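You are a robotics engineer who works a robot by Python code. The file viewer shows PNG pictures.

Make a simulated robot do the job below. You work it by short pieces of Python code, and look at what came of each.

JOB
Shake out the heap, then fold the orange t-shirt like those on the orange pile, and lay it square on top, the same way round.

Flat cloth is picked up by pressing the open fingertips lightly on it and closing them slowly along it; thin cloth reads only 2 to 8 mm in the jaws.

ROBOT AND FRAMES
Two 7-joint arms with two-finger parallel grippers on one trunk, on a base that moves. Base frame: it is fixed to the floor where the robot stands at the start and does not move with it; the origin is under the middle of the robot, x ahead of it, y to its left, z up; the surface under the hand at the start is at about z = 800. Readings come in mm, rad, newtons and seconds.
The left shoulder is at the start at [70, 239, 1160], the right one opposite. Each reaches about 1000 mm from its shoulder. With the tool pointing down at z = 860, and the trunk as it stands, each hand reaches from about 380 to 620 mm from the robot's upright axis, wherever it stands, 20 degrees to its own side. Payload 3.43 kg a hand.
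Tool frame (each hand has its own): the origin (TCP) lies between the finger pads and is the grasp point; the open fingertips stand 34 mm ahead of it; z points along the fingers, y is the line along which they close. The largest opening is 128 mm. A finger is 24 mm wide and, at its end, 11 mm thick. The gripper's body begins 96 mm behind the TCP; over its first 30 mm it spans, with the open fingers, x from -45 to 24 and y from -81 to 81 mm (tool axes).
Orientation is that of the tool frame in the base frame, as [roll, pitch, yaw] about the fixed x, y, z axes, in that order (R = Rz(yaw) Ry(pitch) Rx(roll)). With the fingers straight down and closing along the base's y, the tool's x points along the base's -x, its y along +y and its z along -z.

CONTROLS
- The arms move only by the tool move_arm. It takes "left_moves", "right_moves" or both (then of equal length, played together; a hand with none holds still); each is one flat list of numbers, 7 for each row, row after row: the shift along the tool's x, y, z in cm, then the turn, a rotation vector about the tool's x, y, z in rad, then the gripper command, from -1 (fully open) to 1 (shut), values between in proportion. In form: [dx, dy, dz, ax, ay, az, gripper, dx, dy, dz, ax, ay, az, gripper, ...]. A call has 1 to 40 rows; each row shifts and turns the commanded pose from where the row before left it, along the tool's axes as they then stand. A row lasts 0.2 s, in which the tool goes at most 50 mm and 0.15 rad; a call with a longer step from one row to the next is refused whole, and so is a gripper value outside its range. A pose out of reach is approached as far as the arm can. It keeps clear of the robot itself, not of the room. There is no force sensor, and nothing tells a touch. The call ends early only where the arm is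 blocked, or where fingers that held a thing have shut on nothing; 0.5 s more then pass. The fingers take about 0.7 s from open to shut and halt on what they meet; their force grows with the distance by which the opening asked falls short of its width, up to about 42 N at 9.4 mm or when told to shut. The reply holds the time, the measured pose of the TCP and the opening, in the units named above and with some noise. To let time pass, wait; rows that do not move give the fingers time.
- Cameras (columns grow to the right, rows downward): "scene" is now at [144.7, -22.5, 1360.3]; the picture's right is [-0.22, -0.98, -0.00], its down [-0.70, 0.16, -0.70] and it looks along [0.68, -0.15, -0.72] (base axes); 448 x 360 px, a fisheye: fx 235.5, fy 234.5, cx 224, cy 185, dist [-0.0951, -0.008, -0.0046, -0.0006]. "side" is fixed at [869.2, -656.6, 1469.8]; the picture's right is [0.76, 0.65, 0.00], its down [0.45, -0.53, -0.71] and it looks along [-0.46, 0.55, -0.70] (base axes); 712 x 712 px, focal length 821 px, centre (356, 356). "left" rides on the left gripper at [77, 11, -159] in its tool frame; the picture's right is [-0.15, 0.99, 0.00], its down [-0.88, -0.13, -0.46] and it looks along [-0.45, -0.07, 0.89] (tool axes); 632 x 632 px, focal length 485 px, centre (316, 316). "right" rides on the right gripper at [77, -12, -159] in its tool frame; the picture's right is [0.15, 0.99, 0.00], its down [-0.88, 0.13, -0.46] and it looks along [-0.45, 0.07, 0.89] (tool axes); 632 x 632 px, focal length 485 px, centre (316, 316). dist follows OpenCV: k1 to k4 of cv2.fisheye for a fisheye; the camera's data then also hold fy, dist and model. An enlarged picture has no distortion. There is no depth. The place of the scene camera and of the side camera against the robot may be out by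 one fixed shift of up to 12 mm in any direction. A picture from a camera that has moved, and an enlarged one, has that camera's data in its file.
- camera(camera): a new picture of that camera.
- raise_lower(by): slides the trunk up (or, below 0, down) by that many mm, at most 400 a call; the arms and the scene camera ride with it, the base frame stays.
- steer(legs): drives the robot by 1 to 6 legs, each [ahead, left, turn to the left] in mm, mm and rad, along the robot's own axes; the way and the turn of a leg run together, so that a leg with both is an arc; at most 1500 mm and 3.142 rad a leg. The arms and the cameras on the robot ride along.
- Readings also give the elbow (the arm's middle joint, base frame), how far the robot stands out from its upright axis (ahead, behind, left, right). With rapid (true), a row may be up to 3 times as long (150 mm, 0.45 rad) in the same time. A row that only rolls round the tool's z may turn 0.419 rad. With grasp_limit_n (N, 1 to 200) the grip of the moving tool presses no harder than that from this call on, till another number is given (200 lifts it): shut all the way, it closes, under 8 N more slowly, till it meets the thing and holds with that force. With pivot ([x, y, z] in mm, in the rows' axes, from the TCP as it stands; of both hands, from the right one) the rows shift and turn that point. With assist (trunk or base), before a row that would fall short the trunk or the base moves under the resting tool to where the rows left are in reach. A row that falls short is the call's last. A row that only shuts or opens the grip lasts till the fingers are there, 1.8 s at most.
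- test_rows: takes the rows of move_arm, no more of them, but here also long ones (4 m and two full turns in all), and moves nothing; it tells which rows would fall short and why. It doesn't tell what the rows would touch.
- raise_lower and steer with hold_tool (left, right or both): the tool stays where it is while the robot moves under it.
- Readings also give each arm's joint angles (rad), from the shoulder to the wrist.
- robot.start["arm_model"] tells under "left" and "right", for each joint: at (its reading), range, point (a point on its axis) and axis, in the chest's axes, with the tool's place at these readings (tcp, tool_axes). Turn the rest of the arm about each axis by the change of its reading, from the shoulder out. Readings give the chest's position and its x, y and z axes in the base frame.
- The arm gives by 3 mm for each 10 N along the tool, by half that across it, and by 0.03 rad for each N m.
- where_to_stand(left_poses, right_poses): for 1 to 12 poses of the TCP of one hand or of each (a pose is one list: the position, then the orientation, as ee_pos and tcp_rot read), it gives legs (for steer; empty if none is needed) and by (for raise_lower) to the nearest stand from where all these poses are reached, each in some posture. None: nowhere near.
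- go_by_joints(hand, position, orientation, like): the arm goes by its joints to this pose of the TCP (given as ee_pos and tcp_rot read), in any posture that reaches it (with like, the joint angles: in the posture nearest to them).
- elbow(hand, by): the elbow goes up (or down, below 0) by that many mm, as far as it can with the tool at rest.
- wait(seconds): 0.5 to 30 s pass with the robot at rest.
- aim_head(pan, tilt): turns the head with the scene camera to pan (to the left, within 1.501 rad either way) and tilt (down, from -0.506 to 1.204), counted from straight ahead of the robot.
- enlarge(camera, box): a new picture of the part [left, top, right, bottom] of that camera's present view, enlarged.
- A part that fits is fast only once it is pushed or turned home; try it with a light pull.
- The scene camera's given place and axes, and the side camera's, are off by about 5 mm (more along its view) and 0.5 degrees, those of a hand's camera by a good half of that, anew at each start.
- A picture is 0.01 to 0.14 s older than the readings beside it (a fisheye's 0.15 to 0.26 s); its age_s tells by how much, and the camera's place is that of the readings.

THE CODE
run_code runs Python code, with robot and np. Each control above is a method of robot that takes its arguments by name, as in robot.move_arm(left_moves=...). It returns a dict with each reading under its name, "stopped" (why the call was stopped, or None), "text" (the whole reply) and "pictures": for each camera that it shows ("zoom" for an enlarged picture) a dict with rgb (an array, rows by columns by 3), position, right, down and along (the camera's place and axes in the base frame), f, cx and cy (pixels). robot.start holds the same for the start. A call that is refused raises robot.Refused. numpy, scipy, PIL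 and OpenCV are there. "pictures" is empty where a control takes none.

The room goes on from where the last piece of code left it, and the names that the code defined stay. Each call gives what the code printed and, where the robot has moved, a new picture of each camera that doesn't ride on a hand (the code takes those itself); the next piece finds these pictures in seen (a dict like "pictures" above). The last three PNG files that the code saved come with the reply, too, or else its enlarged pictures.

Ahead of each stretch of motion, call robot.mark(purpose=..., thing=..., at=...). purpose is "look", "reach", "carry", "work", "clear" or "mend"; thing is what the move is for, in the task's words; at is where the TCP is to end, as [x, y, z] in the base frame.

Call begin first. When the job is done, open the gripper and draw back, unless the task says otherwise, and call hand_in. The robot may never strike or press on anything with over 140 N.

Request:
begin()

```text
The code runs in /workdir/runs/start0.
clock: 0.0
left_ee_pos: [668.9, -27.9, 1070.6]
left_tcp_rot: [3.142, -0.002, -3.142]
left_opening: 128.0
left_joint angles: [1.744, 0.115, -1.436, 1.213, -1.463, 1.773, -2.021]
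left_elbow: [492.0, 256.0, 1238.0]
right_ee_pos: [392.7, -422.6, 1106.5]
right_tcp_rot: [3.142, 0.0, 3.142]
right_opening: 128.0
right_joint angles: [2.62, 1.323, -2.176, 2.211, -1.138, 1.772, -2.285]
right_elbow: [151.0, -648.0, 1264.0]
trunk travel left (down, up): [-640.0, 300.0]
robot x, y, heading: [1.0, 1.1, -0.002]
stands out: [720.0, 300.0, 330.0, 730.0]
chest position: [4.3, -2.2, 1159.3]
chest axes: [[1.0, 0.0, -0.0037], [0.0, 1.0, 0.0019], [0.0037, -0.0019, 1.0]]
head pan, tilt: [-0.218, 0.794]
at 0 s; pictures: scene, side
```

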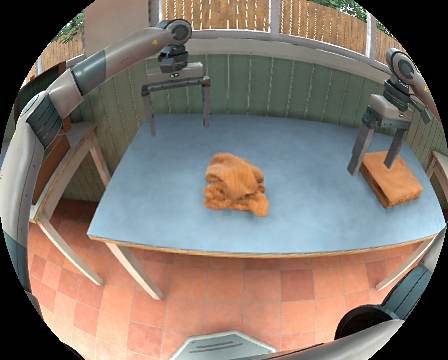

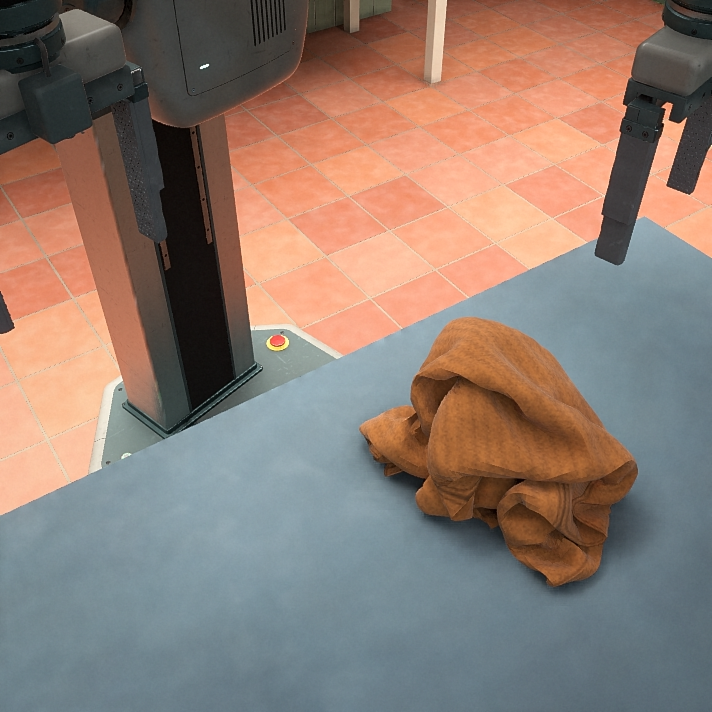

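```python
import numpy as np, cv2, os
from PIL import Image
print(os.getcwd())
st=robot.start
print(st.keys())
for k,v in st.items():
    if k not in('pictures','text'): print(k,v)
for k,p in st['pictures'].items():
    print(k,{a:b for a,b in p.items() if a!='rgb'})
def save(p,name):
    Image.fromarray(np.asarray(p['rgb'] if isinstance(p,dict) else p).astype(np.uint8)).save(name)
L=robot.camera(camera='left');R=robot.camera(camera='right')
print(L['text'])
pl=L['pictures']['left'];pr=R['pictures']['right']
save(pl,'l0.png');save(pr,'r0.png')
z=robot.enlarge(camera='scene',box=[340,130,440,230]);pz=z['pictures']['zoom'];save(pz,'z0.png')
print({a:b for a,b in pz.items() if a!='rgb'},pz['rgb'].shape)
```

```text
/workdir/runs/start0
dict_keys(['stopped', 'text', 'clock', 'left_ee_pos', 'left_tcp_rot', 'left_opening', 'left_joint angles', 'left_elbow', 'right_ee_pos', 'right_tcp_rot', 'right_opening', 'right_joint angles', 'right_elbow', 'trunk travel left (down, up)', 'robot x, y, heading', 'stands out', 'chest position', 'chest axes', 'head pan, tilt', 'pictures', 'arm_model'])
stopped None
clock 0.0
left_ee_pos [668.9, -27.9, 1070.6]
left_tcp_rot [3.142, -0.002, -3.142]
left_opening 128.0
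left_joint angles [1.744, 0.115, -1.436, 1.213, -1.463, 1.773, -2.021]
left_elbow [492.0, 256.0, 1238.0]
right_ee_pos [392.7, -422.6, 1106.5]
right_tcp_rot [3.142, 0.0, 3.142]
right_opening 128.0
right_joint angles [2.62, 1.323, -2.176, 2.211, -1.138, 1.772, -2.285]
right_elbow [151.0, -648.0, 1264.0]
trunk travel left (down, up) [-640.0, 300.0]
robot x, y, heading [1.0, 1.1, -0.002]
stands out [720.0, 300.0, 330.0, 730.0]
chest position [4.3, -2.2, 1159.3]
chest axes [[1.0, 0.0, -0.0037], [0.0, 1.0, 0.0019], [0.0037, -0.0019, 1.0]]
head pan, tilt [-0.218, 0.794]
arm_model {'left': {'at': [1.74411, 0.11484, -1.43658, 1.21231, -1.46189, 1.77256, -2.02092], 'range': [[-1.15192, 2.96706], [-0.40143, 2.56563], [-2.56563, 2.56563], [0.03491, 2.51327], [-2.86234, 2.86234], [-2.00713, 2.00713], [-3.00197, 3.00197]], 'point': [[65.7, 165.5, 0.3], [65.7, 241.6, 0.1], [191.4, 256.4, 22.6], [487.5, 258.7, 80.0], [562.2, 178.6, 105.7], [659.7, -23.1, 152.7], [660.0, -23.3, 97.7]], 'axis': [[0.0, -1.0, 0.0019], [-0.1762, 0.0019, 0.9844], [-0.9779, -0.1149, -0.1748], [0.1897, -0.1348, -0.9726], [-0.4257, 0.8813, -0.2052], [0.9001, 0.4356, 0.0034], [-0.0052, 0.0029, 1.0]], 'slides': [False, False, False, False, False, False, False], 'tcp': [660.9, -23.8, -83.3], 'tool_axes': [[-1.0, -0.0006, -0.0052], [-0.0006, 1.0, -0.0029], [0.0052, -0.0029, -1.0]]}, 'right': {'at': [2.62009, 1.32244, -2.17625, 2.21046, -1.13726, 1.77081, -2.28446], 'range': [[-1.15192, 2.96706], [-0.40143, 2.56563], [-2.56563, 2.56563], [0.03491, 2.51327], [-2.86234, 2.86234], [-2.00713, 2.00713], [-3.00197, 3.00197]], 'point': [[65.7, -161.1, 0.9], [65.7, -237.2, 1.1], [81.3, -361.8, 28.7], [146.8, -645.7, 106.7], [236.3, -587.3, 142.0], [382.9, -417.6, 188.0], [383.3, -417.8, 133.0]], 'axis': [[0.0, -1.0, 0.0019],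 [0.869, -0.0009, -0.4949], [0.1216, -0.9689, 0.2154], [-0.4415, 0.1415, 0.886], [0.6406, 0.7411, 0.2008], [-0.7556, 0.655, -0.007], [0.0067, -0.003, -1.0]], 'slides': [False, False, False, False, False, False, False], 'tcp': [384.5, -418.4, -48.0], 'tool_axes': [[-1.0, 0.0006, -0.0067], [0.0006, 1.0, -0.003], [0.0067, -0.003, -1.0]]}}
scene {'position': array([ 144.7,  -22.5, 1360.3]), 'right': array([-0.2162, -0.9763, -0.0011]), 'down': array([-0.6991,  0.1556, -0.6979]), 'along': array([ 0.6816, -0.1502, -0.7162]), 'f': 235.5, 'cx': 224.0, 'cy': 185.0, 'fy': 234.5, 'dist': array([-0.0951, -0.008 , -0.0046, -0.0006]), 'model': 'fisheye', 'age_s': 0.257}
right {'position': array([ 316.4, -434.5, 1265.3]), 'right': array([-0.1449,  0.9894,  0.0013]), 'down': array([0.8816, 0.1285, 0.454 ]), 'along': array([ 0.449,  0.067, -0.891]), 'f': 484.7, 'cx': 316.0, 'cy': 316.0, 'age_s': 0.042}
left {'position': array([ 591.4,  -16.3, 1229.2]), 'right': array([1.466e-01, 9.892e-01, 7.000e-04]), 'down': array([ 0.8821, -0.131 ,  0.4526]), 'along': array([ 0.4477, -0.0657, -0.8918]), 'f': 484.7, 'cx': 316.0, 'cy': 316.0, 'age_s': 0.028}
side {'position': array([ 869.2, -656.6, 1469.8]), 'right': array([0.7633, 0.646 , 0.    ]), 'down': array([ 0.452 , -0.5341, -0.7144]), 'along': array([-0.4615,  0.5453, -0.6997]), 'f': 820.9, 'cx': 356.0, 'cy': 356.0, 'age_s': 0.031}
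taken
{'position': array([ 144.7,  -22.5, 1360.3]), 'right': array([-0.2162, -0.9763, -0.0011]), 'down': array([-0.6991,  0.1556, -0.6979]), 'along': array([ 0.6816, -0.1502, -0.7162]), 'f': 339.3, 'cx': -187.9, 'cy': 240.7, 'age_s': 0.257} (448, 448, 3)
at 0 s; pictures: l0.png, r0.png, z0.png
```

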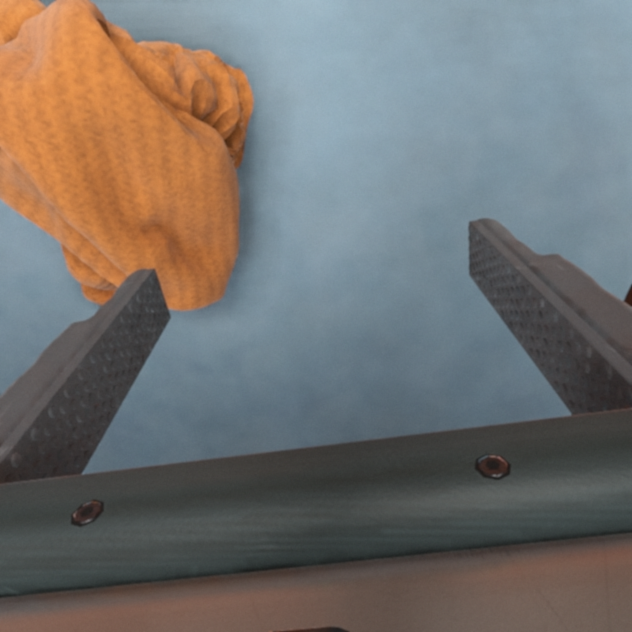

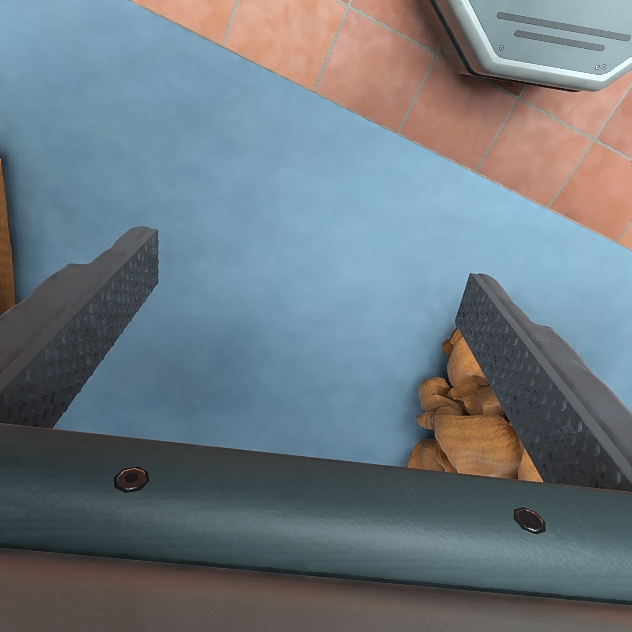

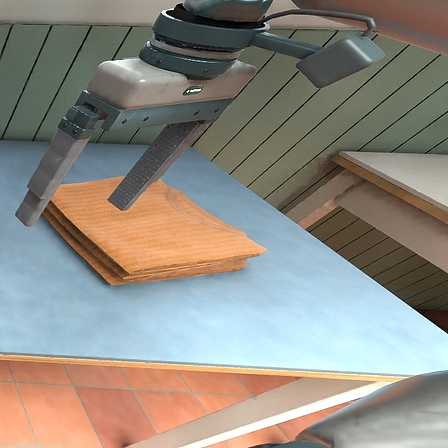

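```python
from scipy.spatial.transform import Rotation as Rot
def proj(p,P):
    P=np.asarray(P,float); d=P-p['position']
    x=d@p['right'];y=d@p['down'];z=d@p['along']
    if p.get('model')=='fisheye':
        r=np.hypot(x,y);th=np.arctan2(r,z);k=p['dist']
        td=th*(1+k[0]*th**2+k[1]*th**4+k[2]*th**6+k[3]*th**8)
        s=td/np.maximum(r,1e-9)
        return np.stack([p['cx']+p['f']*x*s,p['cy']+p['fy']*y*s],-1)
    z=np.where(z>1,z,np.nan)
    return np.stack([p['cx']+p['f']*x/z,p['cy']+p['f']*y/z],-1)
def ray(p,u,v):
    if p.get('model')=='fisheye':
        a=(u-p['cx'])/p['f'];b=(v-p['cy'])/p['fy'];td=np.hypot(a,b);k=p['dist'];th=td
        for _ in range(30):
            th=td/(1+k[0]*th**2+k[1]*th**4+k[2]*th**6+k[3]*th**8)
        s=np.sin(th)/max(td,1e-9)
        d=a*s*p['right']+b*s*p['down']+np.cos(th)*p['along']
    else:
        d=(u-p['cx'])/p['f']*p['right']+(v-p['cy'])/p['f']*p['down']+p['along']
    return d/np.linalg.norm(d)
def hit(p,u,v,z=800):
    d=ray(p,u,v);return p['position']+d*(z-p['position'][2])/d[2]
def tri(*obs):
    A=np.zeros((3,3));b=np.zeros(3)
    for p,u,v in obs:
        d=ray(p,u,v);M=np.eye(3)-np.outer(d,d);A+=M;b+=M@p['position']
    X=np.linalg.solve(A,b)
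    return X,[float(np.linalg.norm(np.cross(X-p['position'],ray(p,u,v)))) for p,u,v in obs]
def ortho(p,x0,x1,y0,y1,z=800,s=1.0,grid=100):
    # picture up = +x, picture left = +y
    xs=np.arange(x1,x0,-1/s);ys=np.arange(y1,y0,-1/s)
    X,Y=np.meshgrid(xs,ys,indexing='ij')
    uv=proj(p,np.stack([X,Y,np.full_like(X,z)],-1))
    uv=np.nan_to_num(uv,nan=-10).astype(np.float32)
    im=cv2.remap(np.asarray(p['rgb']).astype(np.uint8),uv[...,0],uv[...,1],cv2.INTER_CUBIC)
    im=np.ascontiguousarray(im)
    if grid:
        ov=im.copy()
        for x in range(int(np.ceil(x0/grid))*grid,int(x1)+1,grid):
            r=int(round((x1-x)*s));cv2.line(ov,(0,r),(im.shape[1],r),(255,255,255),1)
        for y in range(int(np.ceil(y0/grid))*grid,int(y1)+1,grid):
            c=int(round((y1-y)*s));cv2.line(ov,(c,0),(c,im.shape[0]),(255,255,255),1)
        im=cv2.addWeighted(ov,0.3,im,0.7,0)
        for x in range(int(np.ceil(x0/grid))*grid,int(x1)+1,grid):
            r=int(round((x1-x)*s));cv2.putText(im,str(x),(2,r-2),0,0.4,(255,255,0),1)
        for y in range(int(np.ceil(y0/grid))*grid,int(y1)+1,grid):
            c=int(round((y1-y)*s));cv2.putText(im,str(y),(c+2,12),0,0.4,(255,255,0),1)
    return im
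sc=st['pictures']['scene'];sd=st['pictures']['side']
save(ortho(sc,-100,1200,-1200,600,s=0.6),'o1.png')
save(ortho(sd,0,1200,-700,600,s=0.7),'o2.png')
z=robot.enlarge(camera='scene',box=[350,140,430,220]);pz=z['pictures']['zoom'];save(cv2.resize(pz['rgb'],None,fx=2,fy=2,interpolation=cv2.INTER_CUBIC),'z0.png')
```

```text
at 0 s; pictures: o1.png, o2.png, z0.png
```

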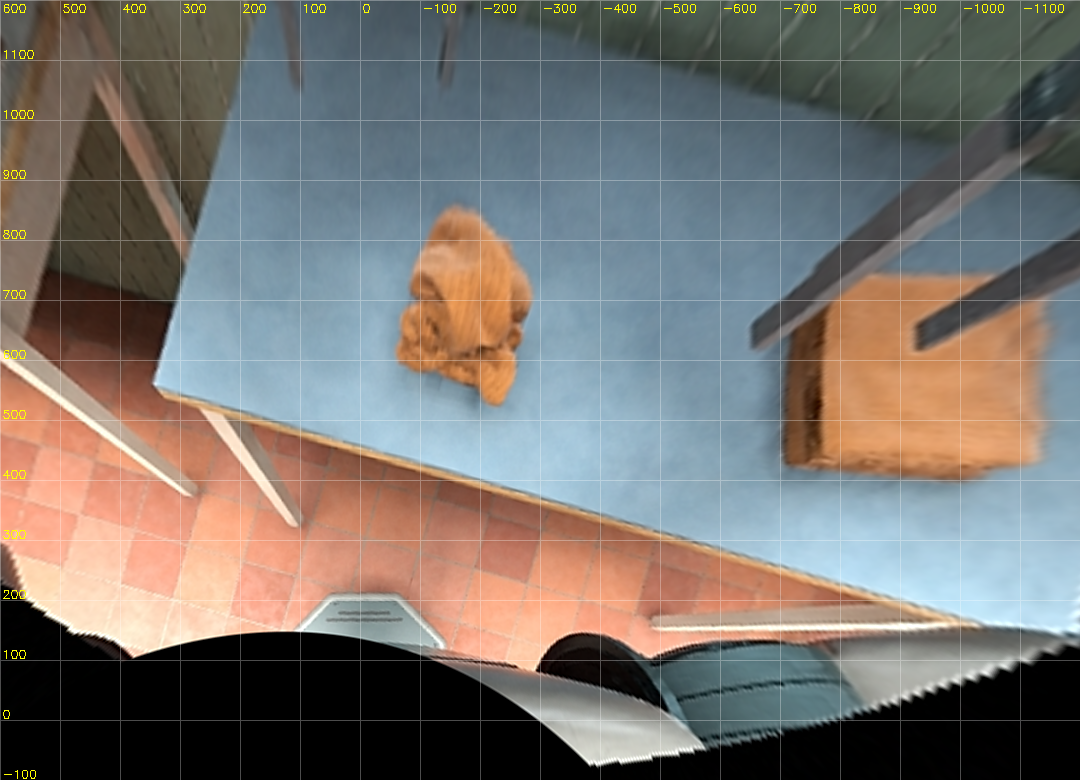

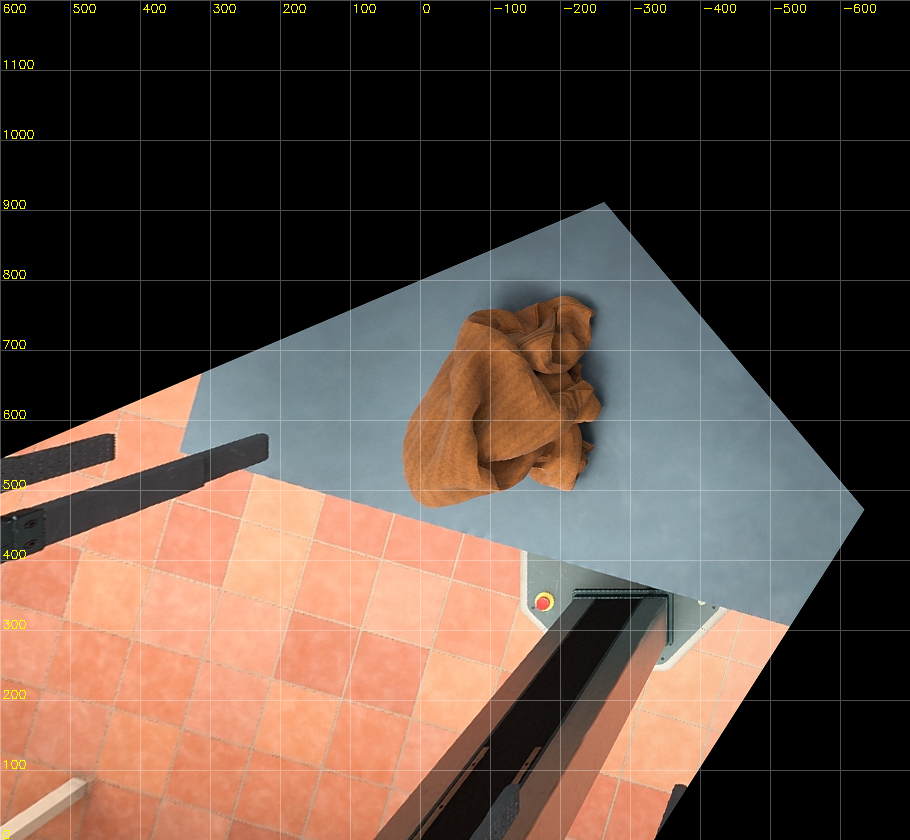

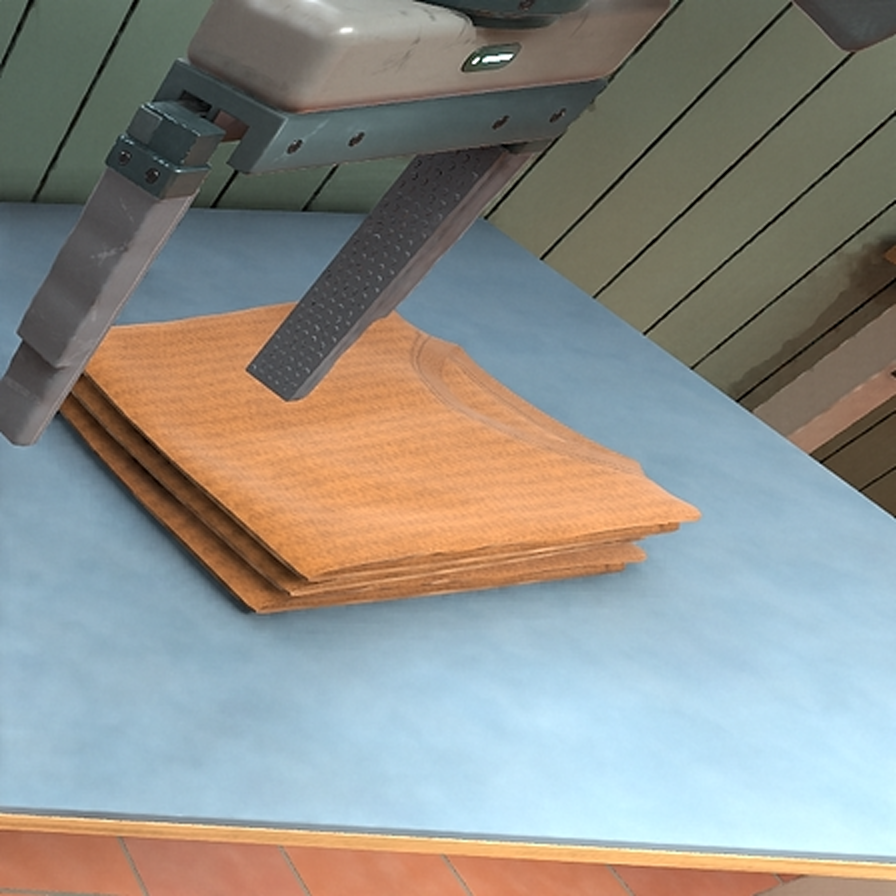

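```python
def zoom(cam,box,name=None,k=2):
    z=robot.enlarge(camera=cam,box=box);p=z['pictures']['zoom']
    if name: save(cv2.resize(np.asarray(p['rgb']).astype(np.uint8),None,fx=k,fy=k,interpolation=cv2.INTER_CUBIC) if k!=1 else p,name)
    return p
pz1=zoom('scene',[380,175,425,220],'z1.png')
pz2=zoom('scene',[195,145,275,225],'z2.png')
pz3=zoom('side',[345,300,655,610],'z3.png',k=1.4)
print(pz3['rgb'].shape)
```

```text
(712, 712, 3)
at 0 s; pictures: z1.png, z2.png, z3.png
```

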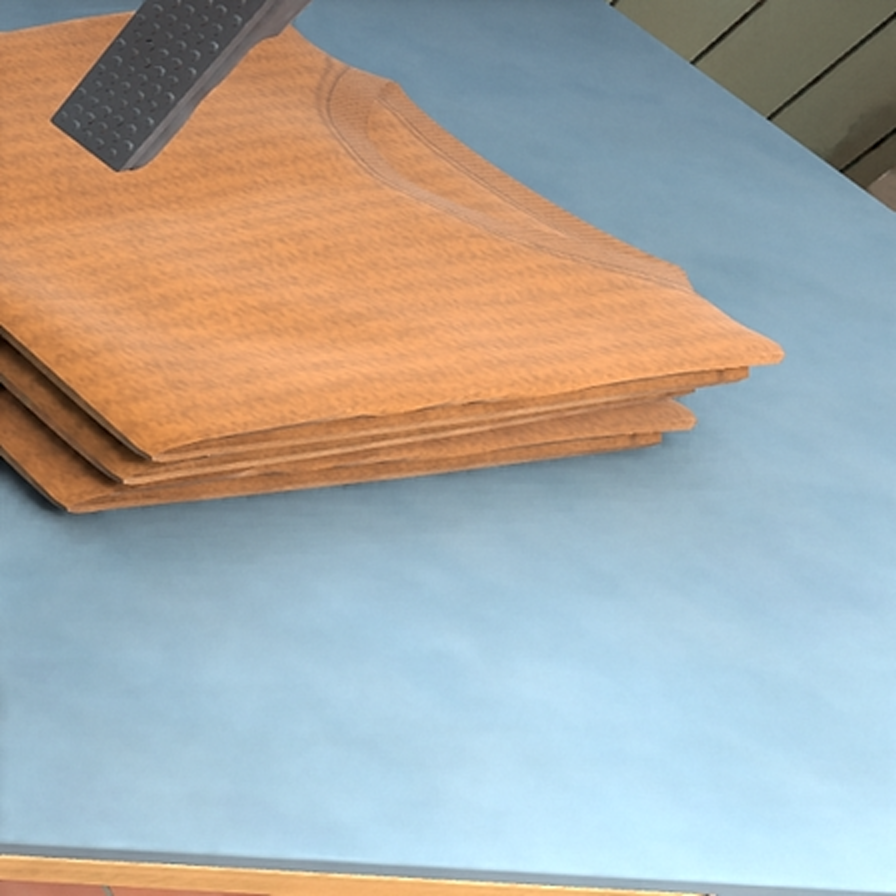

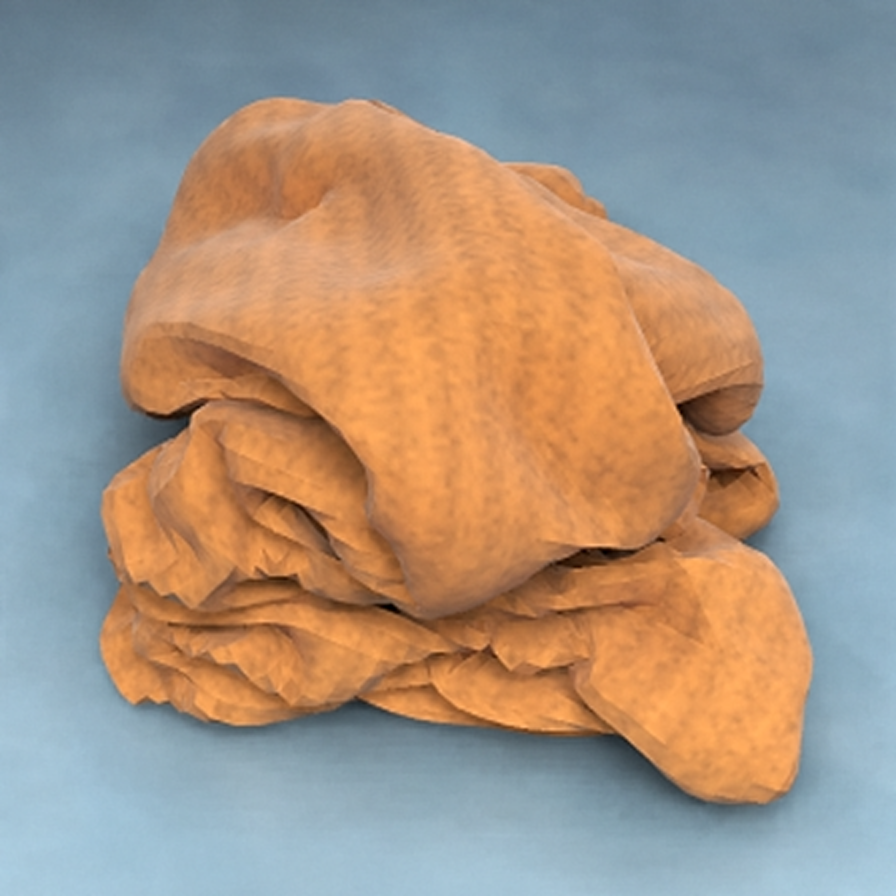

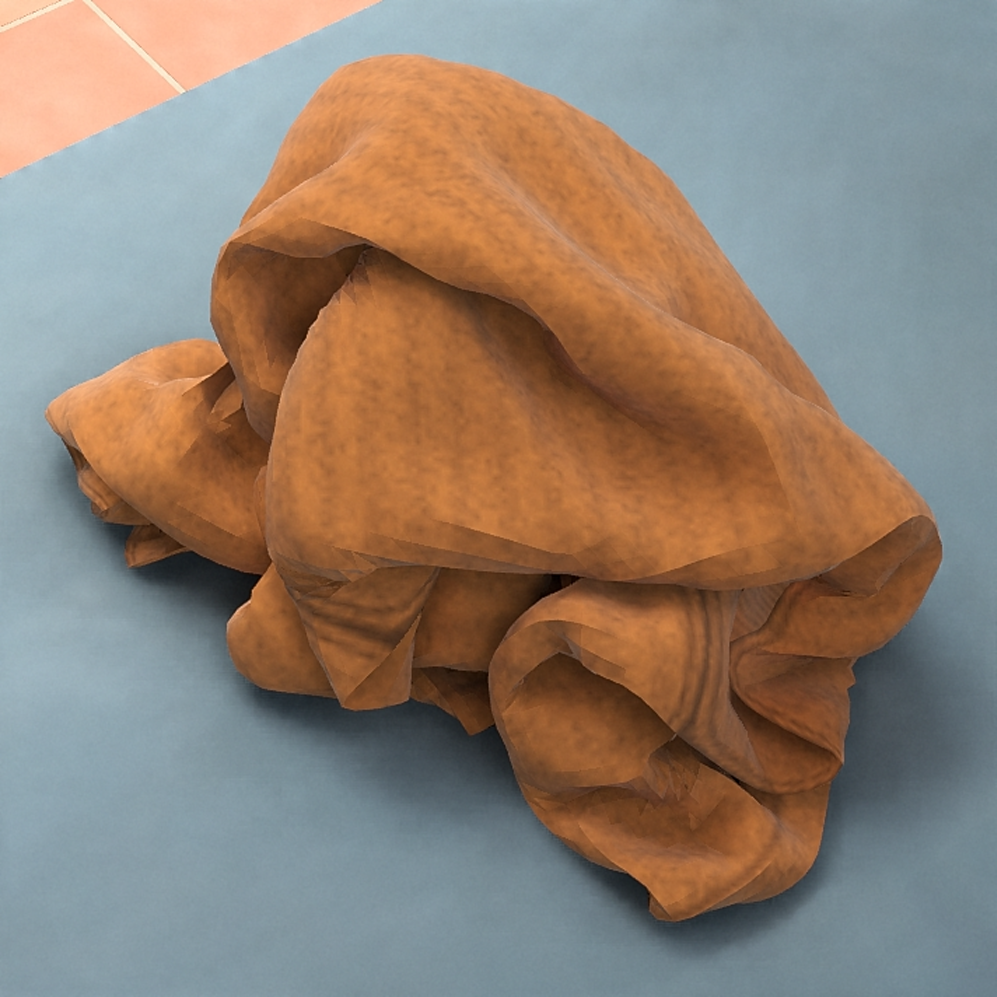

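```python
pa=zoom('scene',[70,215,115,260],'z1.png',k=1.5)
pb=zoom('side',[590,170,700,280],'z2.png',k=1)
# pile corners (from z0 at 2x)
for n,(u,v) in dict(botNL=(255,613),botNR=(622,571),botNR2=(646,560)).items():
    print(n,hit(pz,u/2,v/2,800).round(0))
for zz in (830,840,850):
  print(zz,[hit(pz,u/2,v/2,zz).round(0) for (u,v) in [(308,582),(701,517),(640,467),(460,348),(415,362)]])
# table edge in right cam and scene, side
for u,v in [(135,2),(400,133),(630,249)]: print('r',hit(pr,u,v,800).round(0))
for u,v in [(0,515),(340,357),(645,217)]: print('side',hit(sd,u,v,800).round(0))
for u,v in [(0,812),(896,858)]: print('sc',hit(pz,u/2,v/2,800).round(0))
for u,v in [(0,202),(483,215),(896,518)]: print('sc far',hit(pz,u/2,v/2,800).round(0))
```

```text
botNL [ 422. -708.  800.]
botNR [  395. -1005.   800.]
botNR2 [  400. -1034.   800.]
830 [array([ 422., -729.,  830.]), array([  410., -1065.,   830.]), array([  461., -1078.,   830.]), array([  614., -1086.,   830.]), array([  606., -1029.,   830.])]
840 [array([ 416., -715.,  840.]), array([  405., -1046.,   840.]), array([  455., -1058.,   840.]), array([  605., -1066.,   840.]), array([  597., -1010.,   840.])]
850 [array([ 411., -702.,  850.]), array([  400., -1026.,   850.]), array([  449., -1039.,   850.]), array([  596., -1046.,   850.]), array([ 589., -991.,  850.])]
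r [ 290. -586.  800.]
r [ 356. -351.  800.]
r [430. -97. 800.]
side [ 306. -527.  800.]
side [ 414. -148.  800.]
side [558. 342. 800.]
sc [ 329. -434.  800.]
sc [ 190. -930.  800.]
sc far [ 971. -896.  800.]
sc far [  829. -1401.   800.]
sc far [  391. -1272.   800.]
at 0 s; pictures: z1.png, z2.png
```

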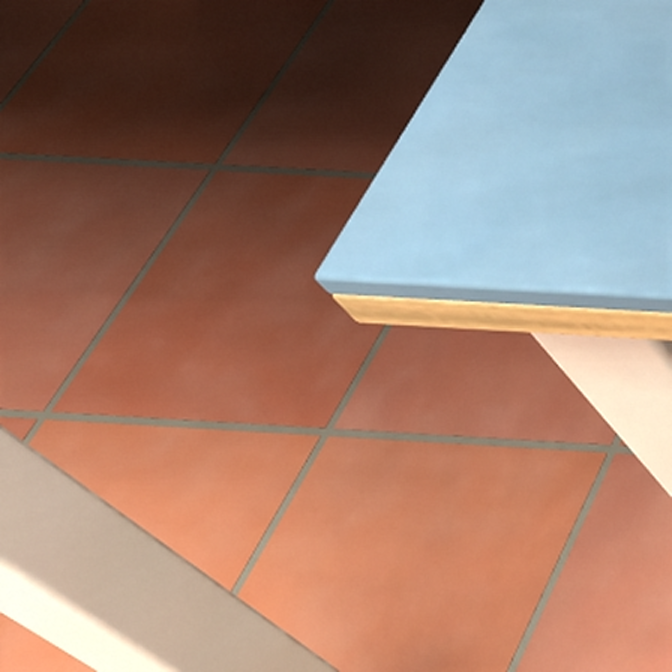

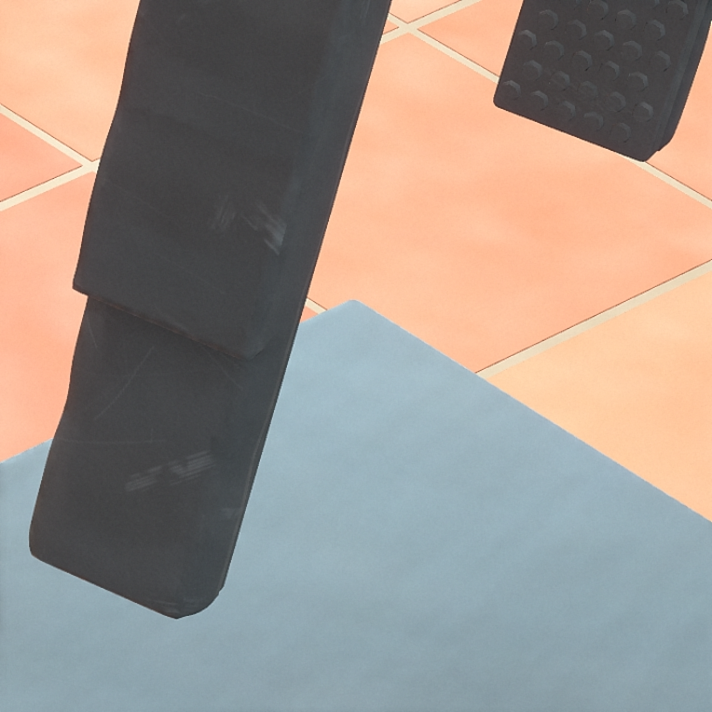

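```python
print(tri((pa,315/1.5,277/1.5),(pb,352,300)))
tl=np.array(st['left_ee_pos']);tr=np.array(st['right_ee_pos'])
# left far finger inner face tip corners in side zoom
for dx in(-12,12): print('side pred',proj(pb,tl+[dx,64,-34]).round(0),proj(pb,tl+[dx,-75,-34]).round(0))
print('obs (495,103),(645,160); (30,552),(175,617)')
for dx in(-12,12): print('scene pred',(2*proj(pz,tr+[dx,-64,-34])).round(0))
print('obs (247,370),(290,400)')
for dx in(-12,12): print('left cam pred',proj(pl,tl+[dx,64,-34]).round(0),proj(pl,tl+[dx,-64,-34]).round(0))
for dx in(-12,12): print('right cam pred',proj(pr,tr+[dx,64,-34]).round(0),proj(pr,tr+[dx,-64,-34]).round(0))
save(cv2.resize(pl['rgb'][0:340,0:340],None,fx=2.6,fy=2.6,interpolation=cv2.INTER_CUBIC),'z1.png')
pz4=zoom('side',[490,450,650,610],'z2.png',k=1.3)
pz5=zoom('right',[390,300,570,480],'z3.png',k=1.3)
```

```text
(array([556.33223873, 342.569659  , 800.44566931]), [0.03991496702683921, 0.03991496702654179])
side pred [433. 137.] [-36. 583.]
side pred [588. 196.] [128. 656.]
obs (495,103),(645,160); (30,552),(175,617)
scene pred [296. 406.]
scene pred [252. 373.]
obs (247,370),(290,400)
left cam pred [466. 227.] [162. 270.]
left cam pred [467. 281.] [178. 320.]
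right cam pred [470. 266.] [166. 224.]
right cam pred [455. 316.] [165. 278.]
at 0 s; pictures: z1.png, z2.png, z3.png
```

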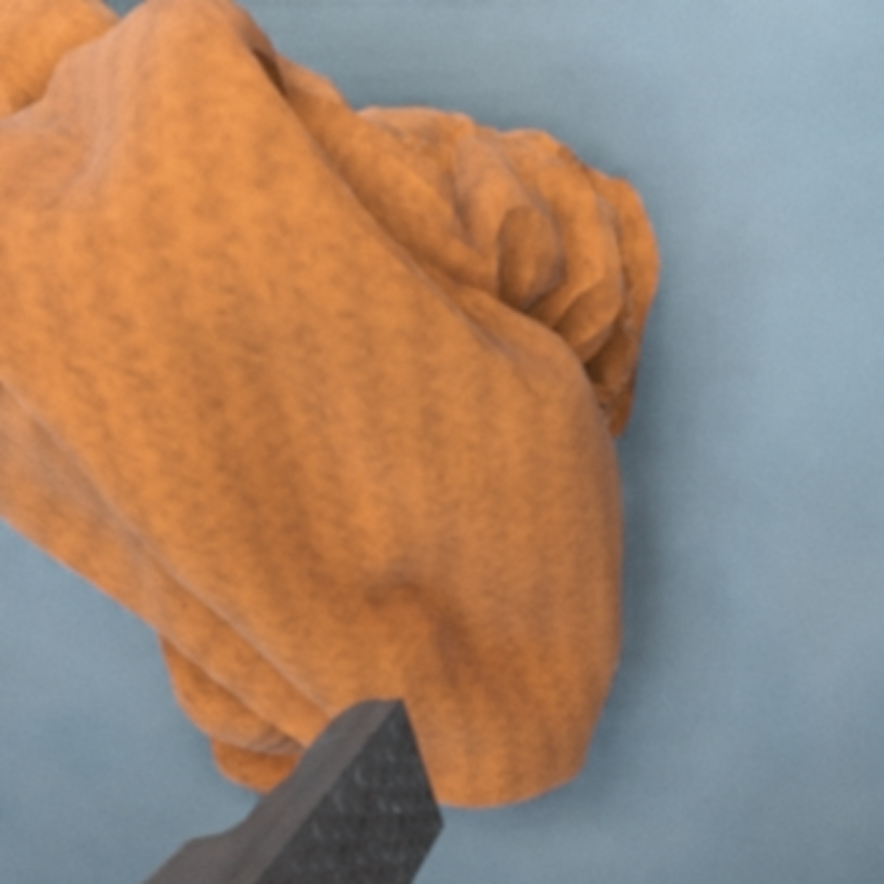

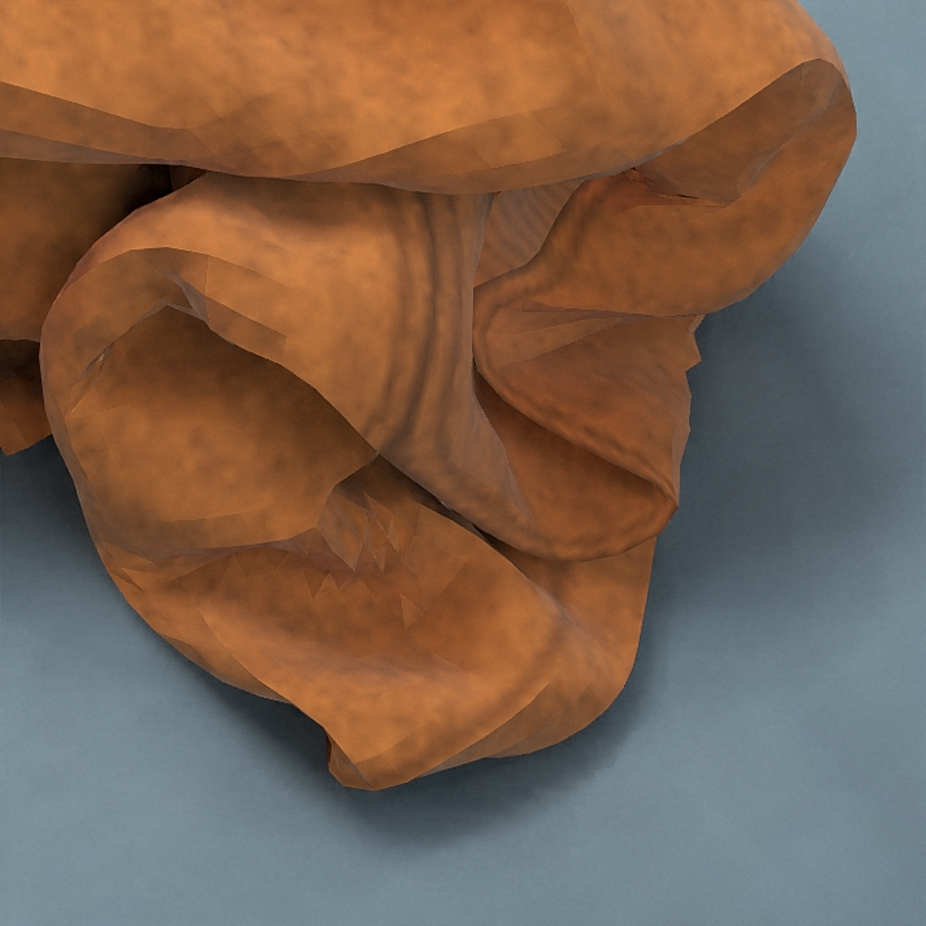

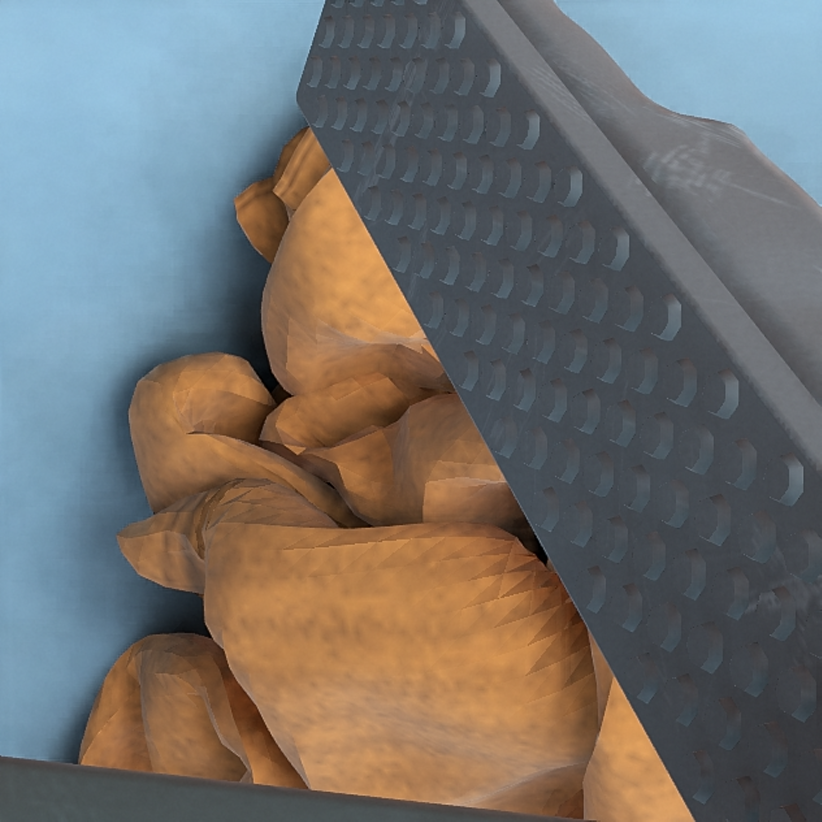

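```python
from scipy.optimize import least_squares
from scipy.interpolate import CubicSpline, PchipInterpolator
from scipy.spatial.transform import Slerp
TH=np.radians(-16.1)
U=np.array([np.cos(TH),np.sin(TH),0]);V=np.array([-np.sin(TH),np.cos(TH),0]);Z=np.array([0,0,1.])
def T(u,v,z): return u*U+v*V+z*Z
def uvz(P): P=np.asarray(P,float); return np.stack([P@U,P@V,P@Z],-1)
S=dict(st)
def upd(r):
    for k,v in r.items():
        if k not in('pictures',): S[k]=v
    return r
def pose(h): return np.array(S[h+'_ee_pos'],float),Rot.from_euler('xyz',S[h+'_tcp_rot']).as_matrix()
def Rzy(zd,yd):
    z=np.array(zd,float);z/=np.linalg.norm(z);y=np.array(yd,float);y=y-(y@z)*z;y/=np.linalg.norm(y)
    return np.stack([np.cross(y,z),y,z],1)
def Rdown(yawdeg=0,tilt=0,tdir=None):
    # yaw in table frame: 0 = closing along v, camera on the robot's side. tilt: fingers lean toward tdir
    a=np.radians(yawdeg);R=Rzy(-Z,np.cos(a)*V-np.sin(a)*U)
    if tilt:
        d=U if tdir is None else np.array(tdir,float)/np.linalg.norm(tdir)
        R=Rot.from_rotvec(np.cross(-Z,d)*np.radians(tilt)).as_matrix()@R
    return R
def G(mm): return float(np.clip(1-2*mm/128,-1,1))
grip={'left':-1.0,'right':-1.0}
def rows_from(h,seq,start=None):
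    p,R=start if start is not None else pose(h);out=[]
    for P,Q,g in seq:
        d=R.T@(np.asarray(P)-p)/10;a=Rot.from_matrix(R.T@Q).as_rotvec()
        out+= [*map(float,d),*map(float,a),float(g)];p,R=np.asarray(P,float),Q
    return out
def path(h,keys,start=None,ease=True):
    # keys: list of (n_rows, pos, R, grip); smooth interpolation through them
    p,R=start if start is not None else pose(h)
    t=[0];Ps=[p];Rs=[R];gs=[grip[h]]
    for n,P,Q,g in keys:
        t.append(t[-1]+n);Ps.append(Ps[-1] if P is None else np.asarray(P,float));Rs.append(Rs[-1] if Q is None else Q);gs.append(gs[-1] if g is None else g)
    t=np.array(t,float);tt=np.arange(1,int(t[-1])+1)
    if ease:
        from scipy.interpolate import CubicHermiteSpline
        Ps=np.array(Ps);d=PchipInterpolator(t,Ps).derivative()(t) if len(t)>2 else np.array([(Ps[1]-Ps[0])/t[1]]*2)
        d[0]*=0.5;d[-1]*=0.3
        PP=CubicHermiteSpline(t,Ps,d)(tt)
    else: PP=np.stack([np.interp(tt,t,np.array(Ps)[:,i]) for i in range(3)],1)
    RR=Slerp(t,Rot.from_matrix(np.array(Rs)))(tt).as_matrix();gg=np.interp(tt,t,gs)
    return list(zip(PP,RR,gg))
def stepmax(rows):
    a=np.array(rows).reshape(-1,7);return round(np.linalg.norm(a[:,:3],axis=1).max()*10,1),round(np.linalg.norm(a[:,3:6],axis=1).max(),3)
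def show():
    for h in('left','right'):
        p,R=pose(h);print(h,'uvz',uvz(p).round(1),'z',uvz(R[:,2]).round(2),'y',uvz(R[:,1]).round(2),'open',S[h+'_opening'],'elbow',uvz(S[h+'_elbow']).round(0),'q',np.round(S[h+'_joint angles'],2))
    b=S['robot x, y, heading'];print('base uv',uvz([b[0],b[1],0]).round(0)[:2],'head',round(np.degrees(b[2]-TH),1),'chest z',S['chest position'][2],'t',S['clock'],'stopped',S['stopped'])
def play(left=None,right=None,test=False,**kw):
    n=max(len(left or []),len(right or []));seqs={'left':left,'right':right}
    if test:
        args={h+'_moves':rows_from(h,s[:40]) for h,s in seqs.items() if s}
        print({k:stepmax(v) for k,v in args.items()})
        r=robot.test_rows(**args);print(r['text']);return r
    for i in range(0,n,40):
        args={h+'_moves':rows_from(h,s[i:i+40]) for h,s in seqs.items() if s}
        r=upd(robot.move_arm(**args,**kw))
        for h,s in seqs.items():
            if s: grip[h]=s[i:i+40][-1][2]
        if r['stopped']: print('STOP',r['text']);break
    for h,s in seqs.items():
        if s:
            p,R=pose(h);print(h,'err',(p-s[-1][0]).round(1),round(np.linalg.norm(Rot.from_matrix(R.T@s[-1][1]).as_rotvec()),3))
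    return r
def cam(c): return robot.camera(camera=c)['pictures'][c]
AM=st['arm_model']
def fk(h,q):
    m=AM[h];R=np.eye(3);t=np.zeros(3);pts=[]
    for i in range(7):
        a=np.array(m['axis'][i]);a=a/np.linalg.norm(a);c=np.array(m['point'][i]);pts.append(R@c+t)
        Ri=Rot.from_rotvec(a*(q[i]-m['at'][i])).as_matrix()
        t=R@(c-Ri@c)+t;R=R@Ri
    return R@np.array(m['tcp'])+t,R@np.array(m['tool_axes']).T,np.array(pts)
def chest(bu,bv,hd,cz):
    return T(bu,bv,cz),Rot.from_euler('z',TH+np.radians(hd)).as_matrix()
def ik(h,P,Q,stand,q0=None,w=0.02):
    c,C=chest(*stand);Pc=C.T@(P-c);Qc=C.T@Q;m=AM[h];rg=np.array(m['range'])
    q0=np.clip(np.array(S[h+'_joint angles'] if q0 is None else q0),rg[:,0]+.051,rg[:,1]-.051)
    def f(q):
        p,R,_=fk(h,q);return np.r_[(p-Pc)/10,Rot.from_matrix(Qc.T@R).as_rotvec()*20,w*(q-q0)]
    r=least_squares(f,q0,bounds=(rg[:,0]+.05,rg[:,1]-.05),max_nfev=60)
    p,R,pts=fk(h,r.x)
    return r.x,round(np.linalg.norm(p-Pc),1),round(np.linalg.norm(Rot.from_matrix(Qc.T@R).as_rotvec()),2),uvz(C@pts[3]+c).round(0)
def orthoT(p,u0,u1,v0,v1,z=800,s=1.0,grid=100):
    q=dict(p)
    for k in('position','right','down','along'): q[k]=uvz(p[k])
    return ortho(q,u0,u1,v0,v1,z,s,grid)
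for cz in(1160,1260):
  for dist in(250,350,450,600,750,800,850,900):
    print(cz,dist,[ik('left',T(dist,250,834),Rdown(y,t),(0,0,0,cz))[1:3] for y,t in((0,0),(90,0),(-90,0),(0,30))])
save(orthoT(sc,300,1400,-1200,600,s=0.6),'o1.png')
```

```text
1160 250 [(np.float64(52.4), np.float64(0.31)), (np.float64(52.4), np.float64(0.31)), (np.float64(60.4), np.float64(0.3)), (np.float64(103.8), np.float64(0.58))]
1160 350 [(np.float64(12.7), np.float64(0.07)), (np.float64(12.7), np.float64(0.07)), (np.float64(19.2), np.float64(0.08)), (np.float64(68.1), np.float64(0.34))]
1160 450 [(np.float64(0.0), np.float64(0.0)), (np.float64(0.0), np.float64(0.0)), (np.float64(12.5), np.float64(0.13)), (np.float64(21.6), np.float64(0.09))]
1160 600 [(np.float64(0.0), np.float64(0.0)), (np.float64(0.0), np.float64(0.0)), (np.float64(26.5), np.float64(0.33)), (np.float64(0.0), np.float64(0.0))]
1160 750 [(np.float64(0.0), np.float64(0.0)), (np.float64(0.0), np.float64(0.0)), (np.float64(37.7), np.float64(0.53)), (np.float64(0.0), np.float64(0.0))]
1160 800 [(np.float64(0.0), np.float64(0.0)), (np.float64(0.0), np.float64(0.0)), (np.float64(41.8), np.float64(0.6)), (np.float64(0.0), np.float64(0.0))]
1160 850 [(np.float64(10.1), np.float64(0.06)), (np.float64(9.2), np.float64(0.05)), (np.float64(46.5), np.float64(0.67)), (np.float64(0.0), np.float64(0.0))]
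1160 900 [(np.float64(31.3), np.float64(0.18)), (np.float64(31.0), np.float64(0.17)), (np.float64(52.6), np.float64(0.74)), (np.float64(0.0), np.float64(0.0))]
1260 250 [(np.float64(32.6), np.float64(0.16)), (np.float64(32.6), np.float64(0.16)), (np.float64(32.6), np.float64(0.16)), (np.float64(81.7), np.float64(0.28))]
1260 350 [(np.float64(0.0), np.float64(0.0)), (np.float64(0.0), np.float64(0.0)), (np.float64(0.0), np.float64(0.0)), (np.float64(44.7), np.float64(0.11))]
1260 450 [(np.float64(0.0), np.float64(0.0)), (np.float64(0.0), np.float64(0.0)), (np.float64(7.5), np.float64(0.08)), (np.float64(0.0), np.float64(0.0))]
1260 600 [(np.float64(0.0), np.float64(0.0)), (np.float64(0.0), np.float64(0.0)), (np.float64(21.1), np.float64(0.28)), (np.float64(0.0), np.float64(0.0))]
1260 750 [(np.float64(0.0), np.float64(0.0)), (np.float64(0.0), np.float64(0.0)), (np.float64(33.3), np.float64(0.49)), (np.float64(0.0), np.float64(0.0))]
1260 800 [(np.float64(0.0), np.float64(0.0)), (np.float64(0.0), np.float64(0.0)), (np.float64(38.2), np.float64(0.56)), (np.float64(0.0), np.float64(0.0))]
1260 850 [(np.float64(17.9), np.float64(0.1)), (np.float64(17.4), np.float64(0.1)), (np.float64(44.2), np.float64(0.63)), (np.float64(0.0), np.float64(0.0))]
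1260 900 [(np.float64(40.5), np.float64(0.22)), (np.float64(40.4), np.float64(0.21)), (np.float64(52.2), np.float64(0.7)), (np.float64(0.0), np.float64(0.0))]
at 0 s; pictures: o1.png
```

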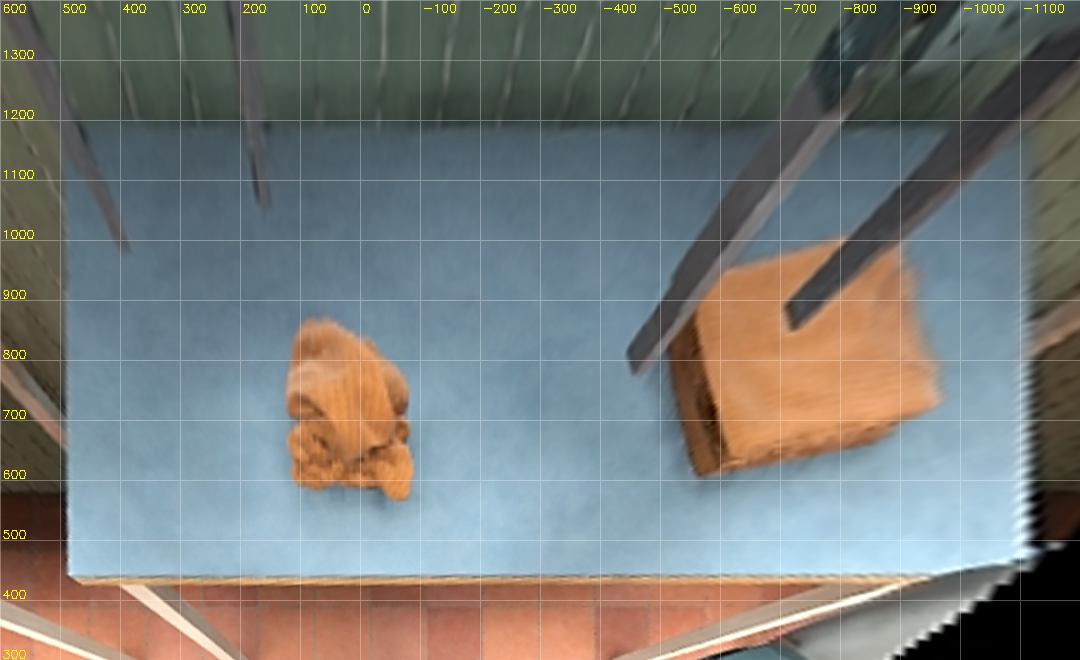

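```python
def steer_to(bu,bv,hd,**kw):
    x,y,h=S['robot x, y, heading'];th=TH+np.radians(hd)-h
    d=T(bu,bv,0)[:2]-[x,y];a=-(h+th/2)
    d=np.array([[np.cos(a),-np.sin(a)],[np.sin(a),np.cos(a)]])@d
    if abs(th)>1e-3: d*=(th/2)/np.sin(th/2)
    r=upd(robot.steer(legs=[[float(d[0]),float(d[1]),float(th)]],**kw));return r
robot.mark(purpose='reach',thing='heap (orange t-shirt)',at=[float(x) for x in T(790,-28,1070)])
r=steer_to(120,0,0);print(r['text']);show()
pl1=cam('left');pr1=cam('right');save(pl1,'l.png');save(pr1,'r.png')
```

```text
clock: 2.0
left_ee_pos: [752.1, -238.4, 1070.8]
left_tcp_rot: [3.14, -0.003, 2.871]
left_opening: 128.0
left_joint angles: [1.744, 0.115, -1.436, 1.213, -1.461, 1.773, -2.021]
left_elbow: [658.0, 82.0, 1238.0]
right_ee_pos: [380.5, -545.0, 1106.9]
right_tcp_rot: [3.14, -0.002, 2.871]
right_opening: 128.0
right_joint angles: [2.62, 1.323, -2.175, 2.211, -1.136, 1.772, -2.285]
right_elbow: [88.0, -699.0, 1264.0]
trunk travel left (down, up): [-640.0, 300.0]
robot x, y, heading: [119.1, -34.9, -0.271]
stands out: [720.0, 300.0, 330.0, 730.0]
chest position: [118.7, -36.4, 1159.4]
chest axes: [[0.9637, -0.267, -0.0033], [0.267, 0.9637, 0.0016], [0.0028, -0.0024, 1.0]]
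head pan, tilt: [-0.218, 0.794]
left uvz [ 788.7  -20.5 1070.8] z [-0.  0. -1.] y [-0.01  1.    0.  ] open 128.0 elbow [ 609.  261. 1238.] q [ 1.74  0.12 -1.44  1.21 -1.46  1.77 -2.02]
right uvz [ 516.7 -418.1 1106.9] z [-0.  0. -1.] y [-0.01  1.    0.  ] open 128.0 elbow [ 278. -647. 1264.] q [ 2.62  1.32 -2.17  2.21 -1.14  1.77 -2.28]
base uv [124.  -1.] head 0.6 chest z 1159.4 t 2.0 stopped None
at 2 s; pictures: scene, side, l.png, r.png
```

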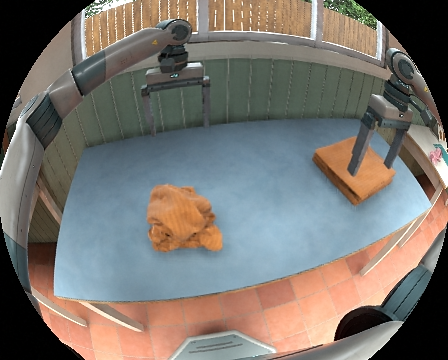

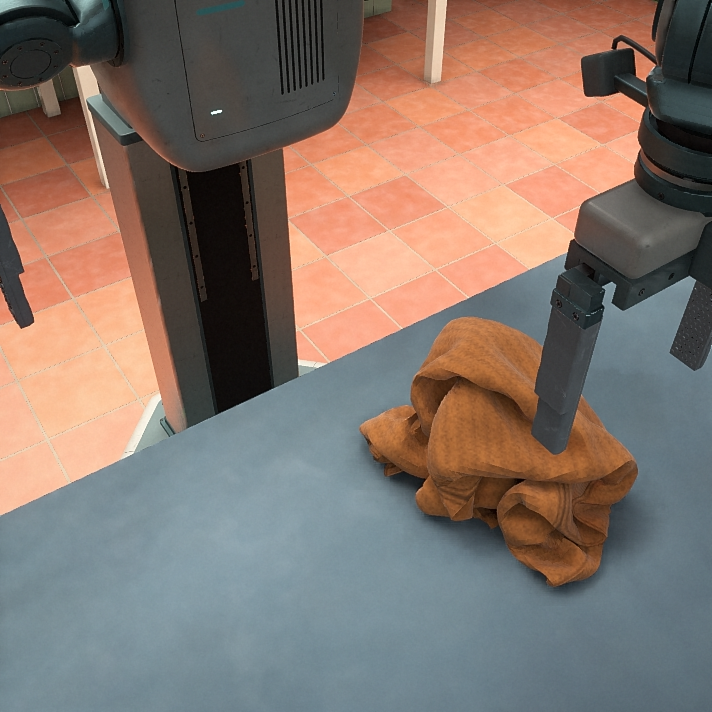

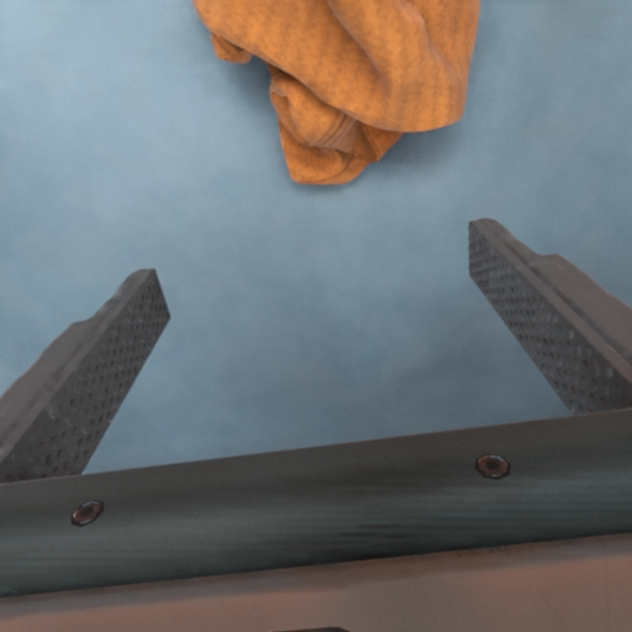

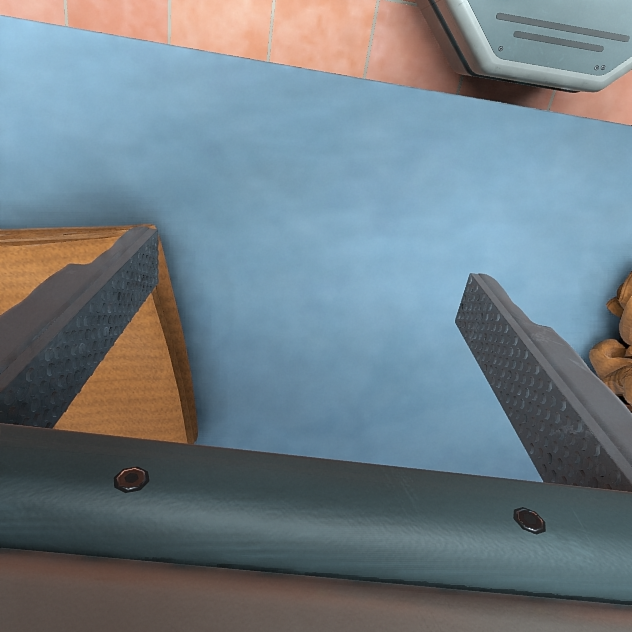

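```python
sc1=seen['scene']
pl2=zoom('left',[250,50,410,210],'z1.png',k=1.4)
pz6=zoom('scene',[305,125,400,220],'z2.png',k=2)
pz7=zoom('right',[0,200,250,450],'z3.png',k=1.4)
```

```text
at 2 s; pictures: z1.png, z2.png, z3.png
```

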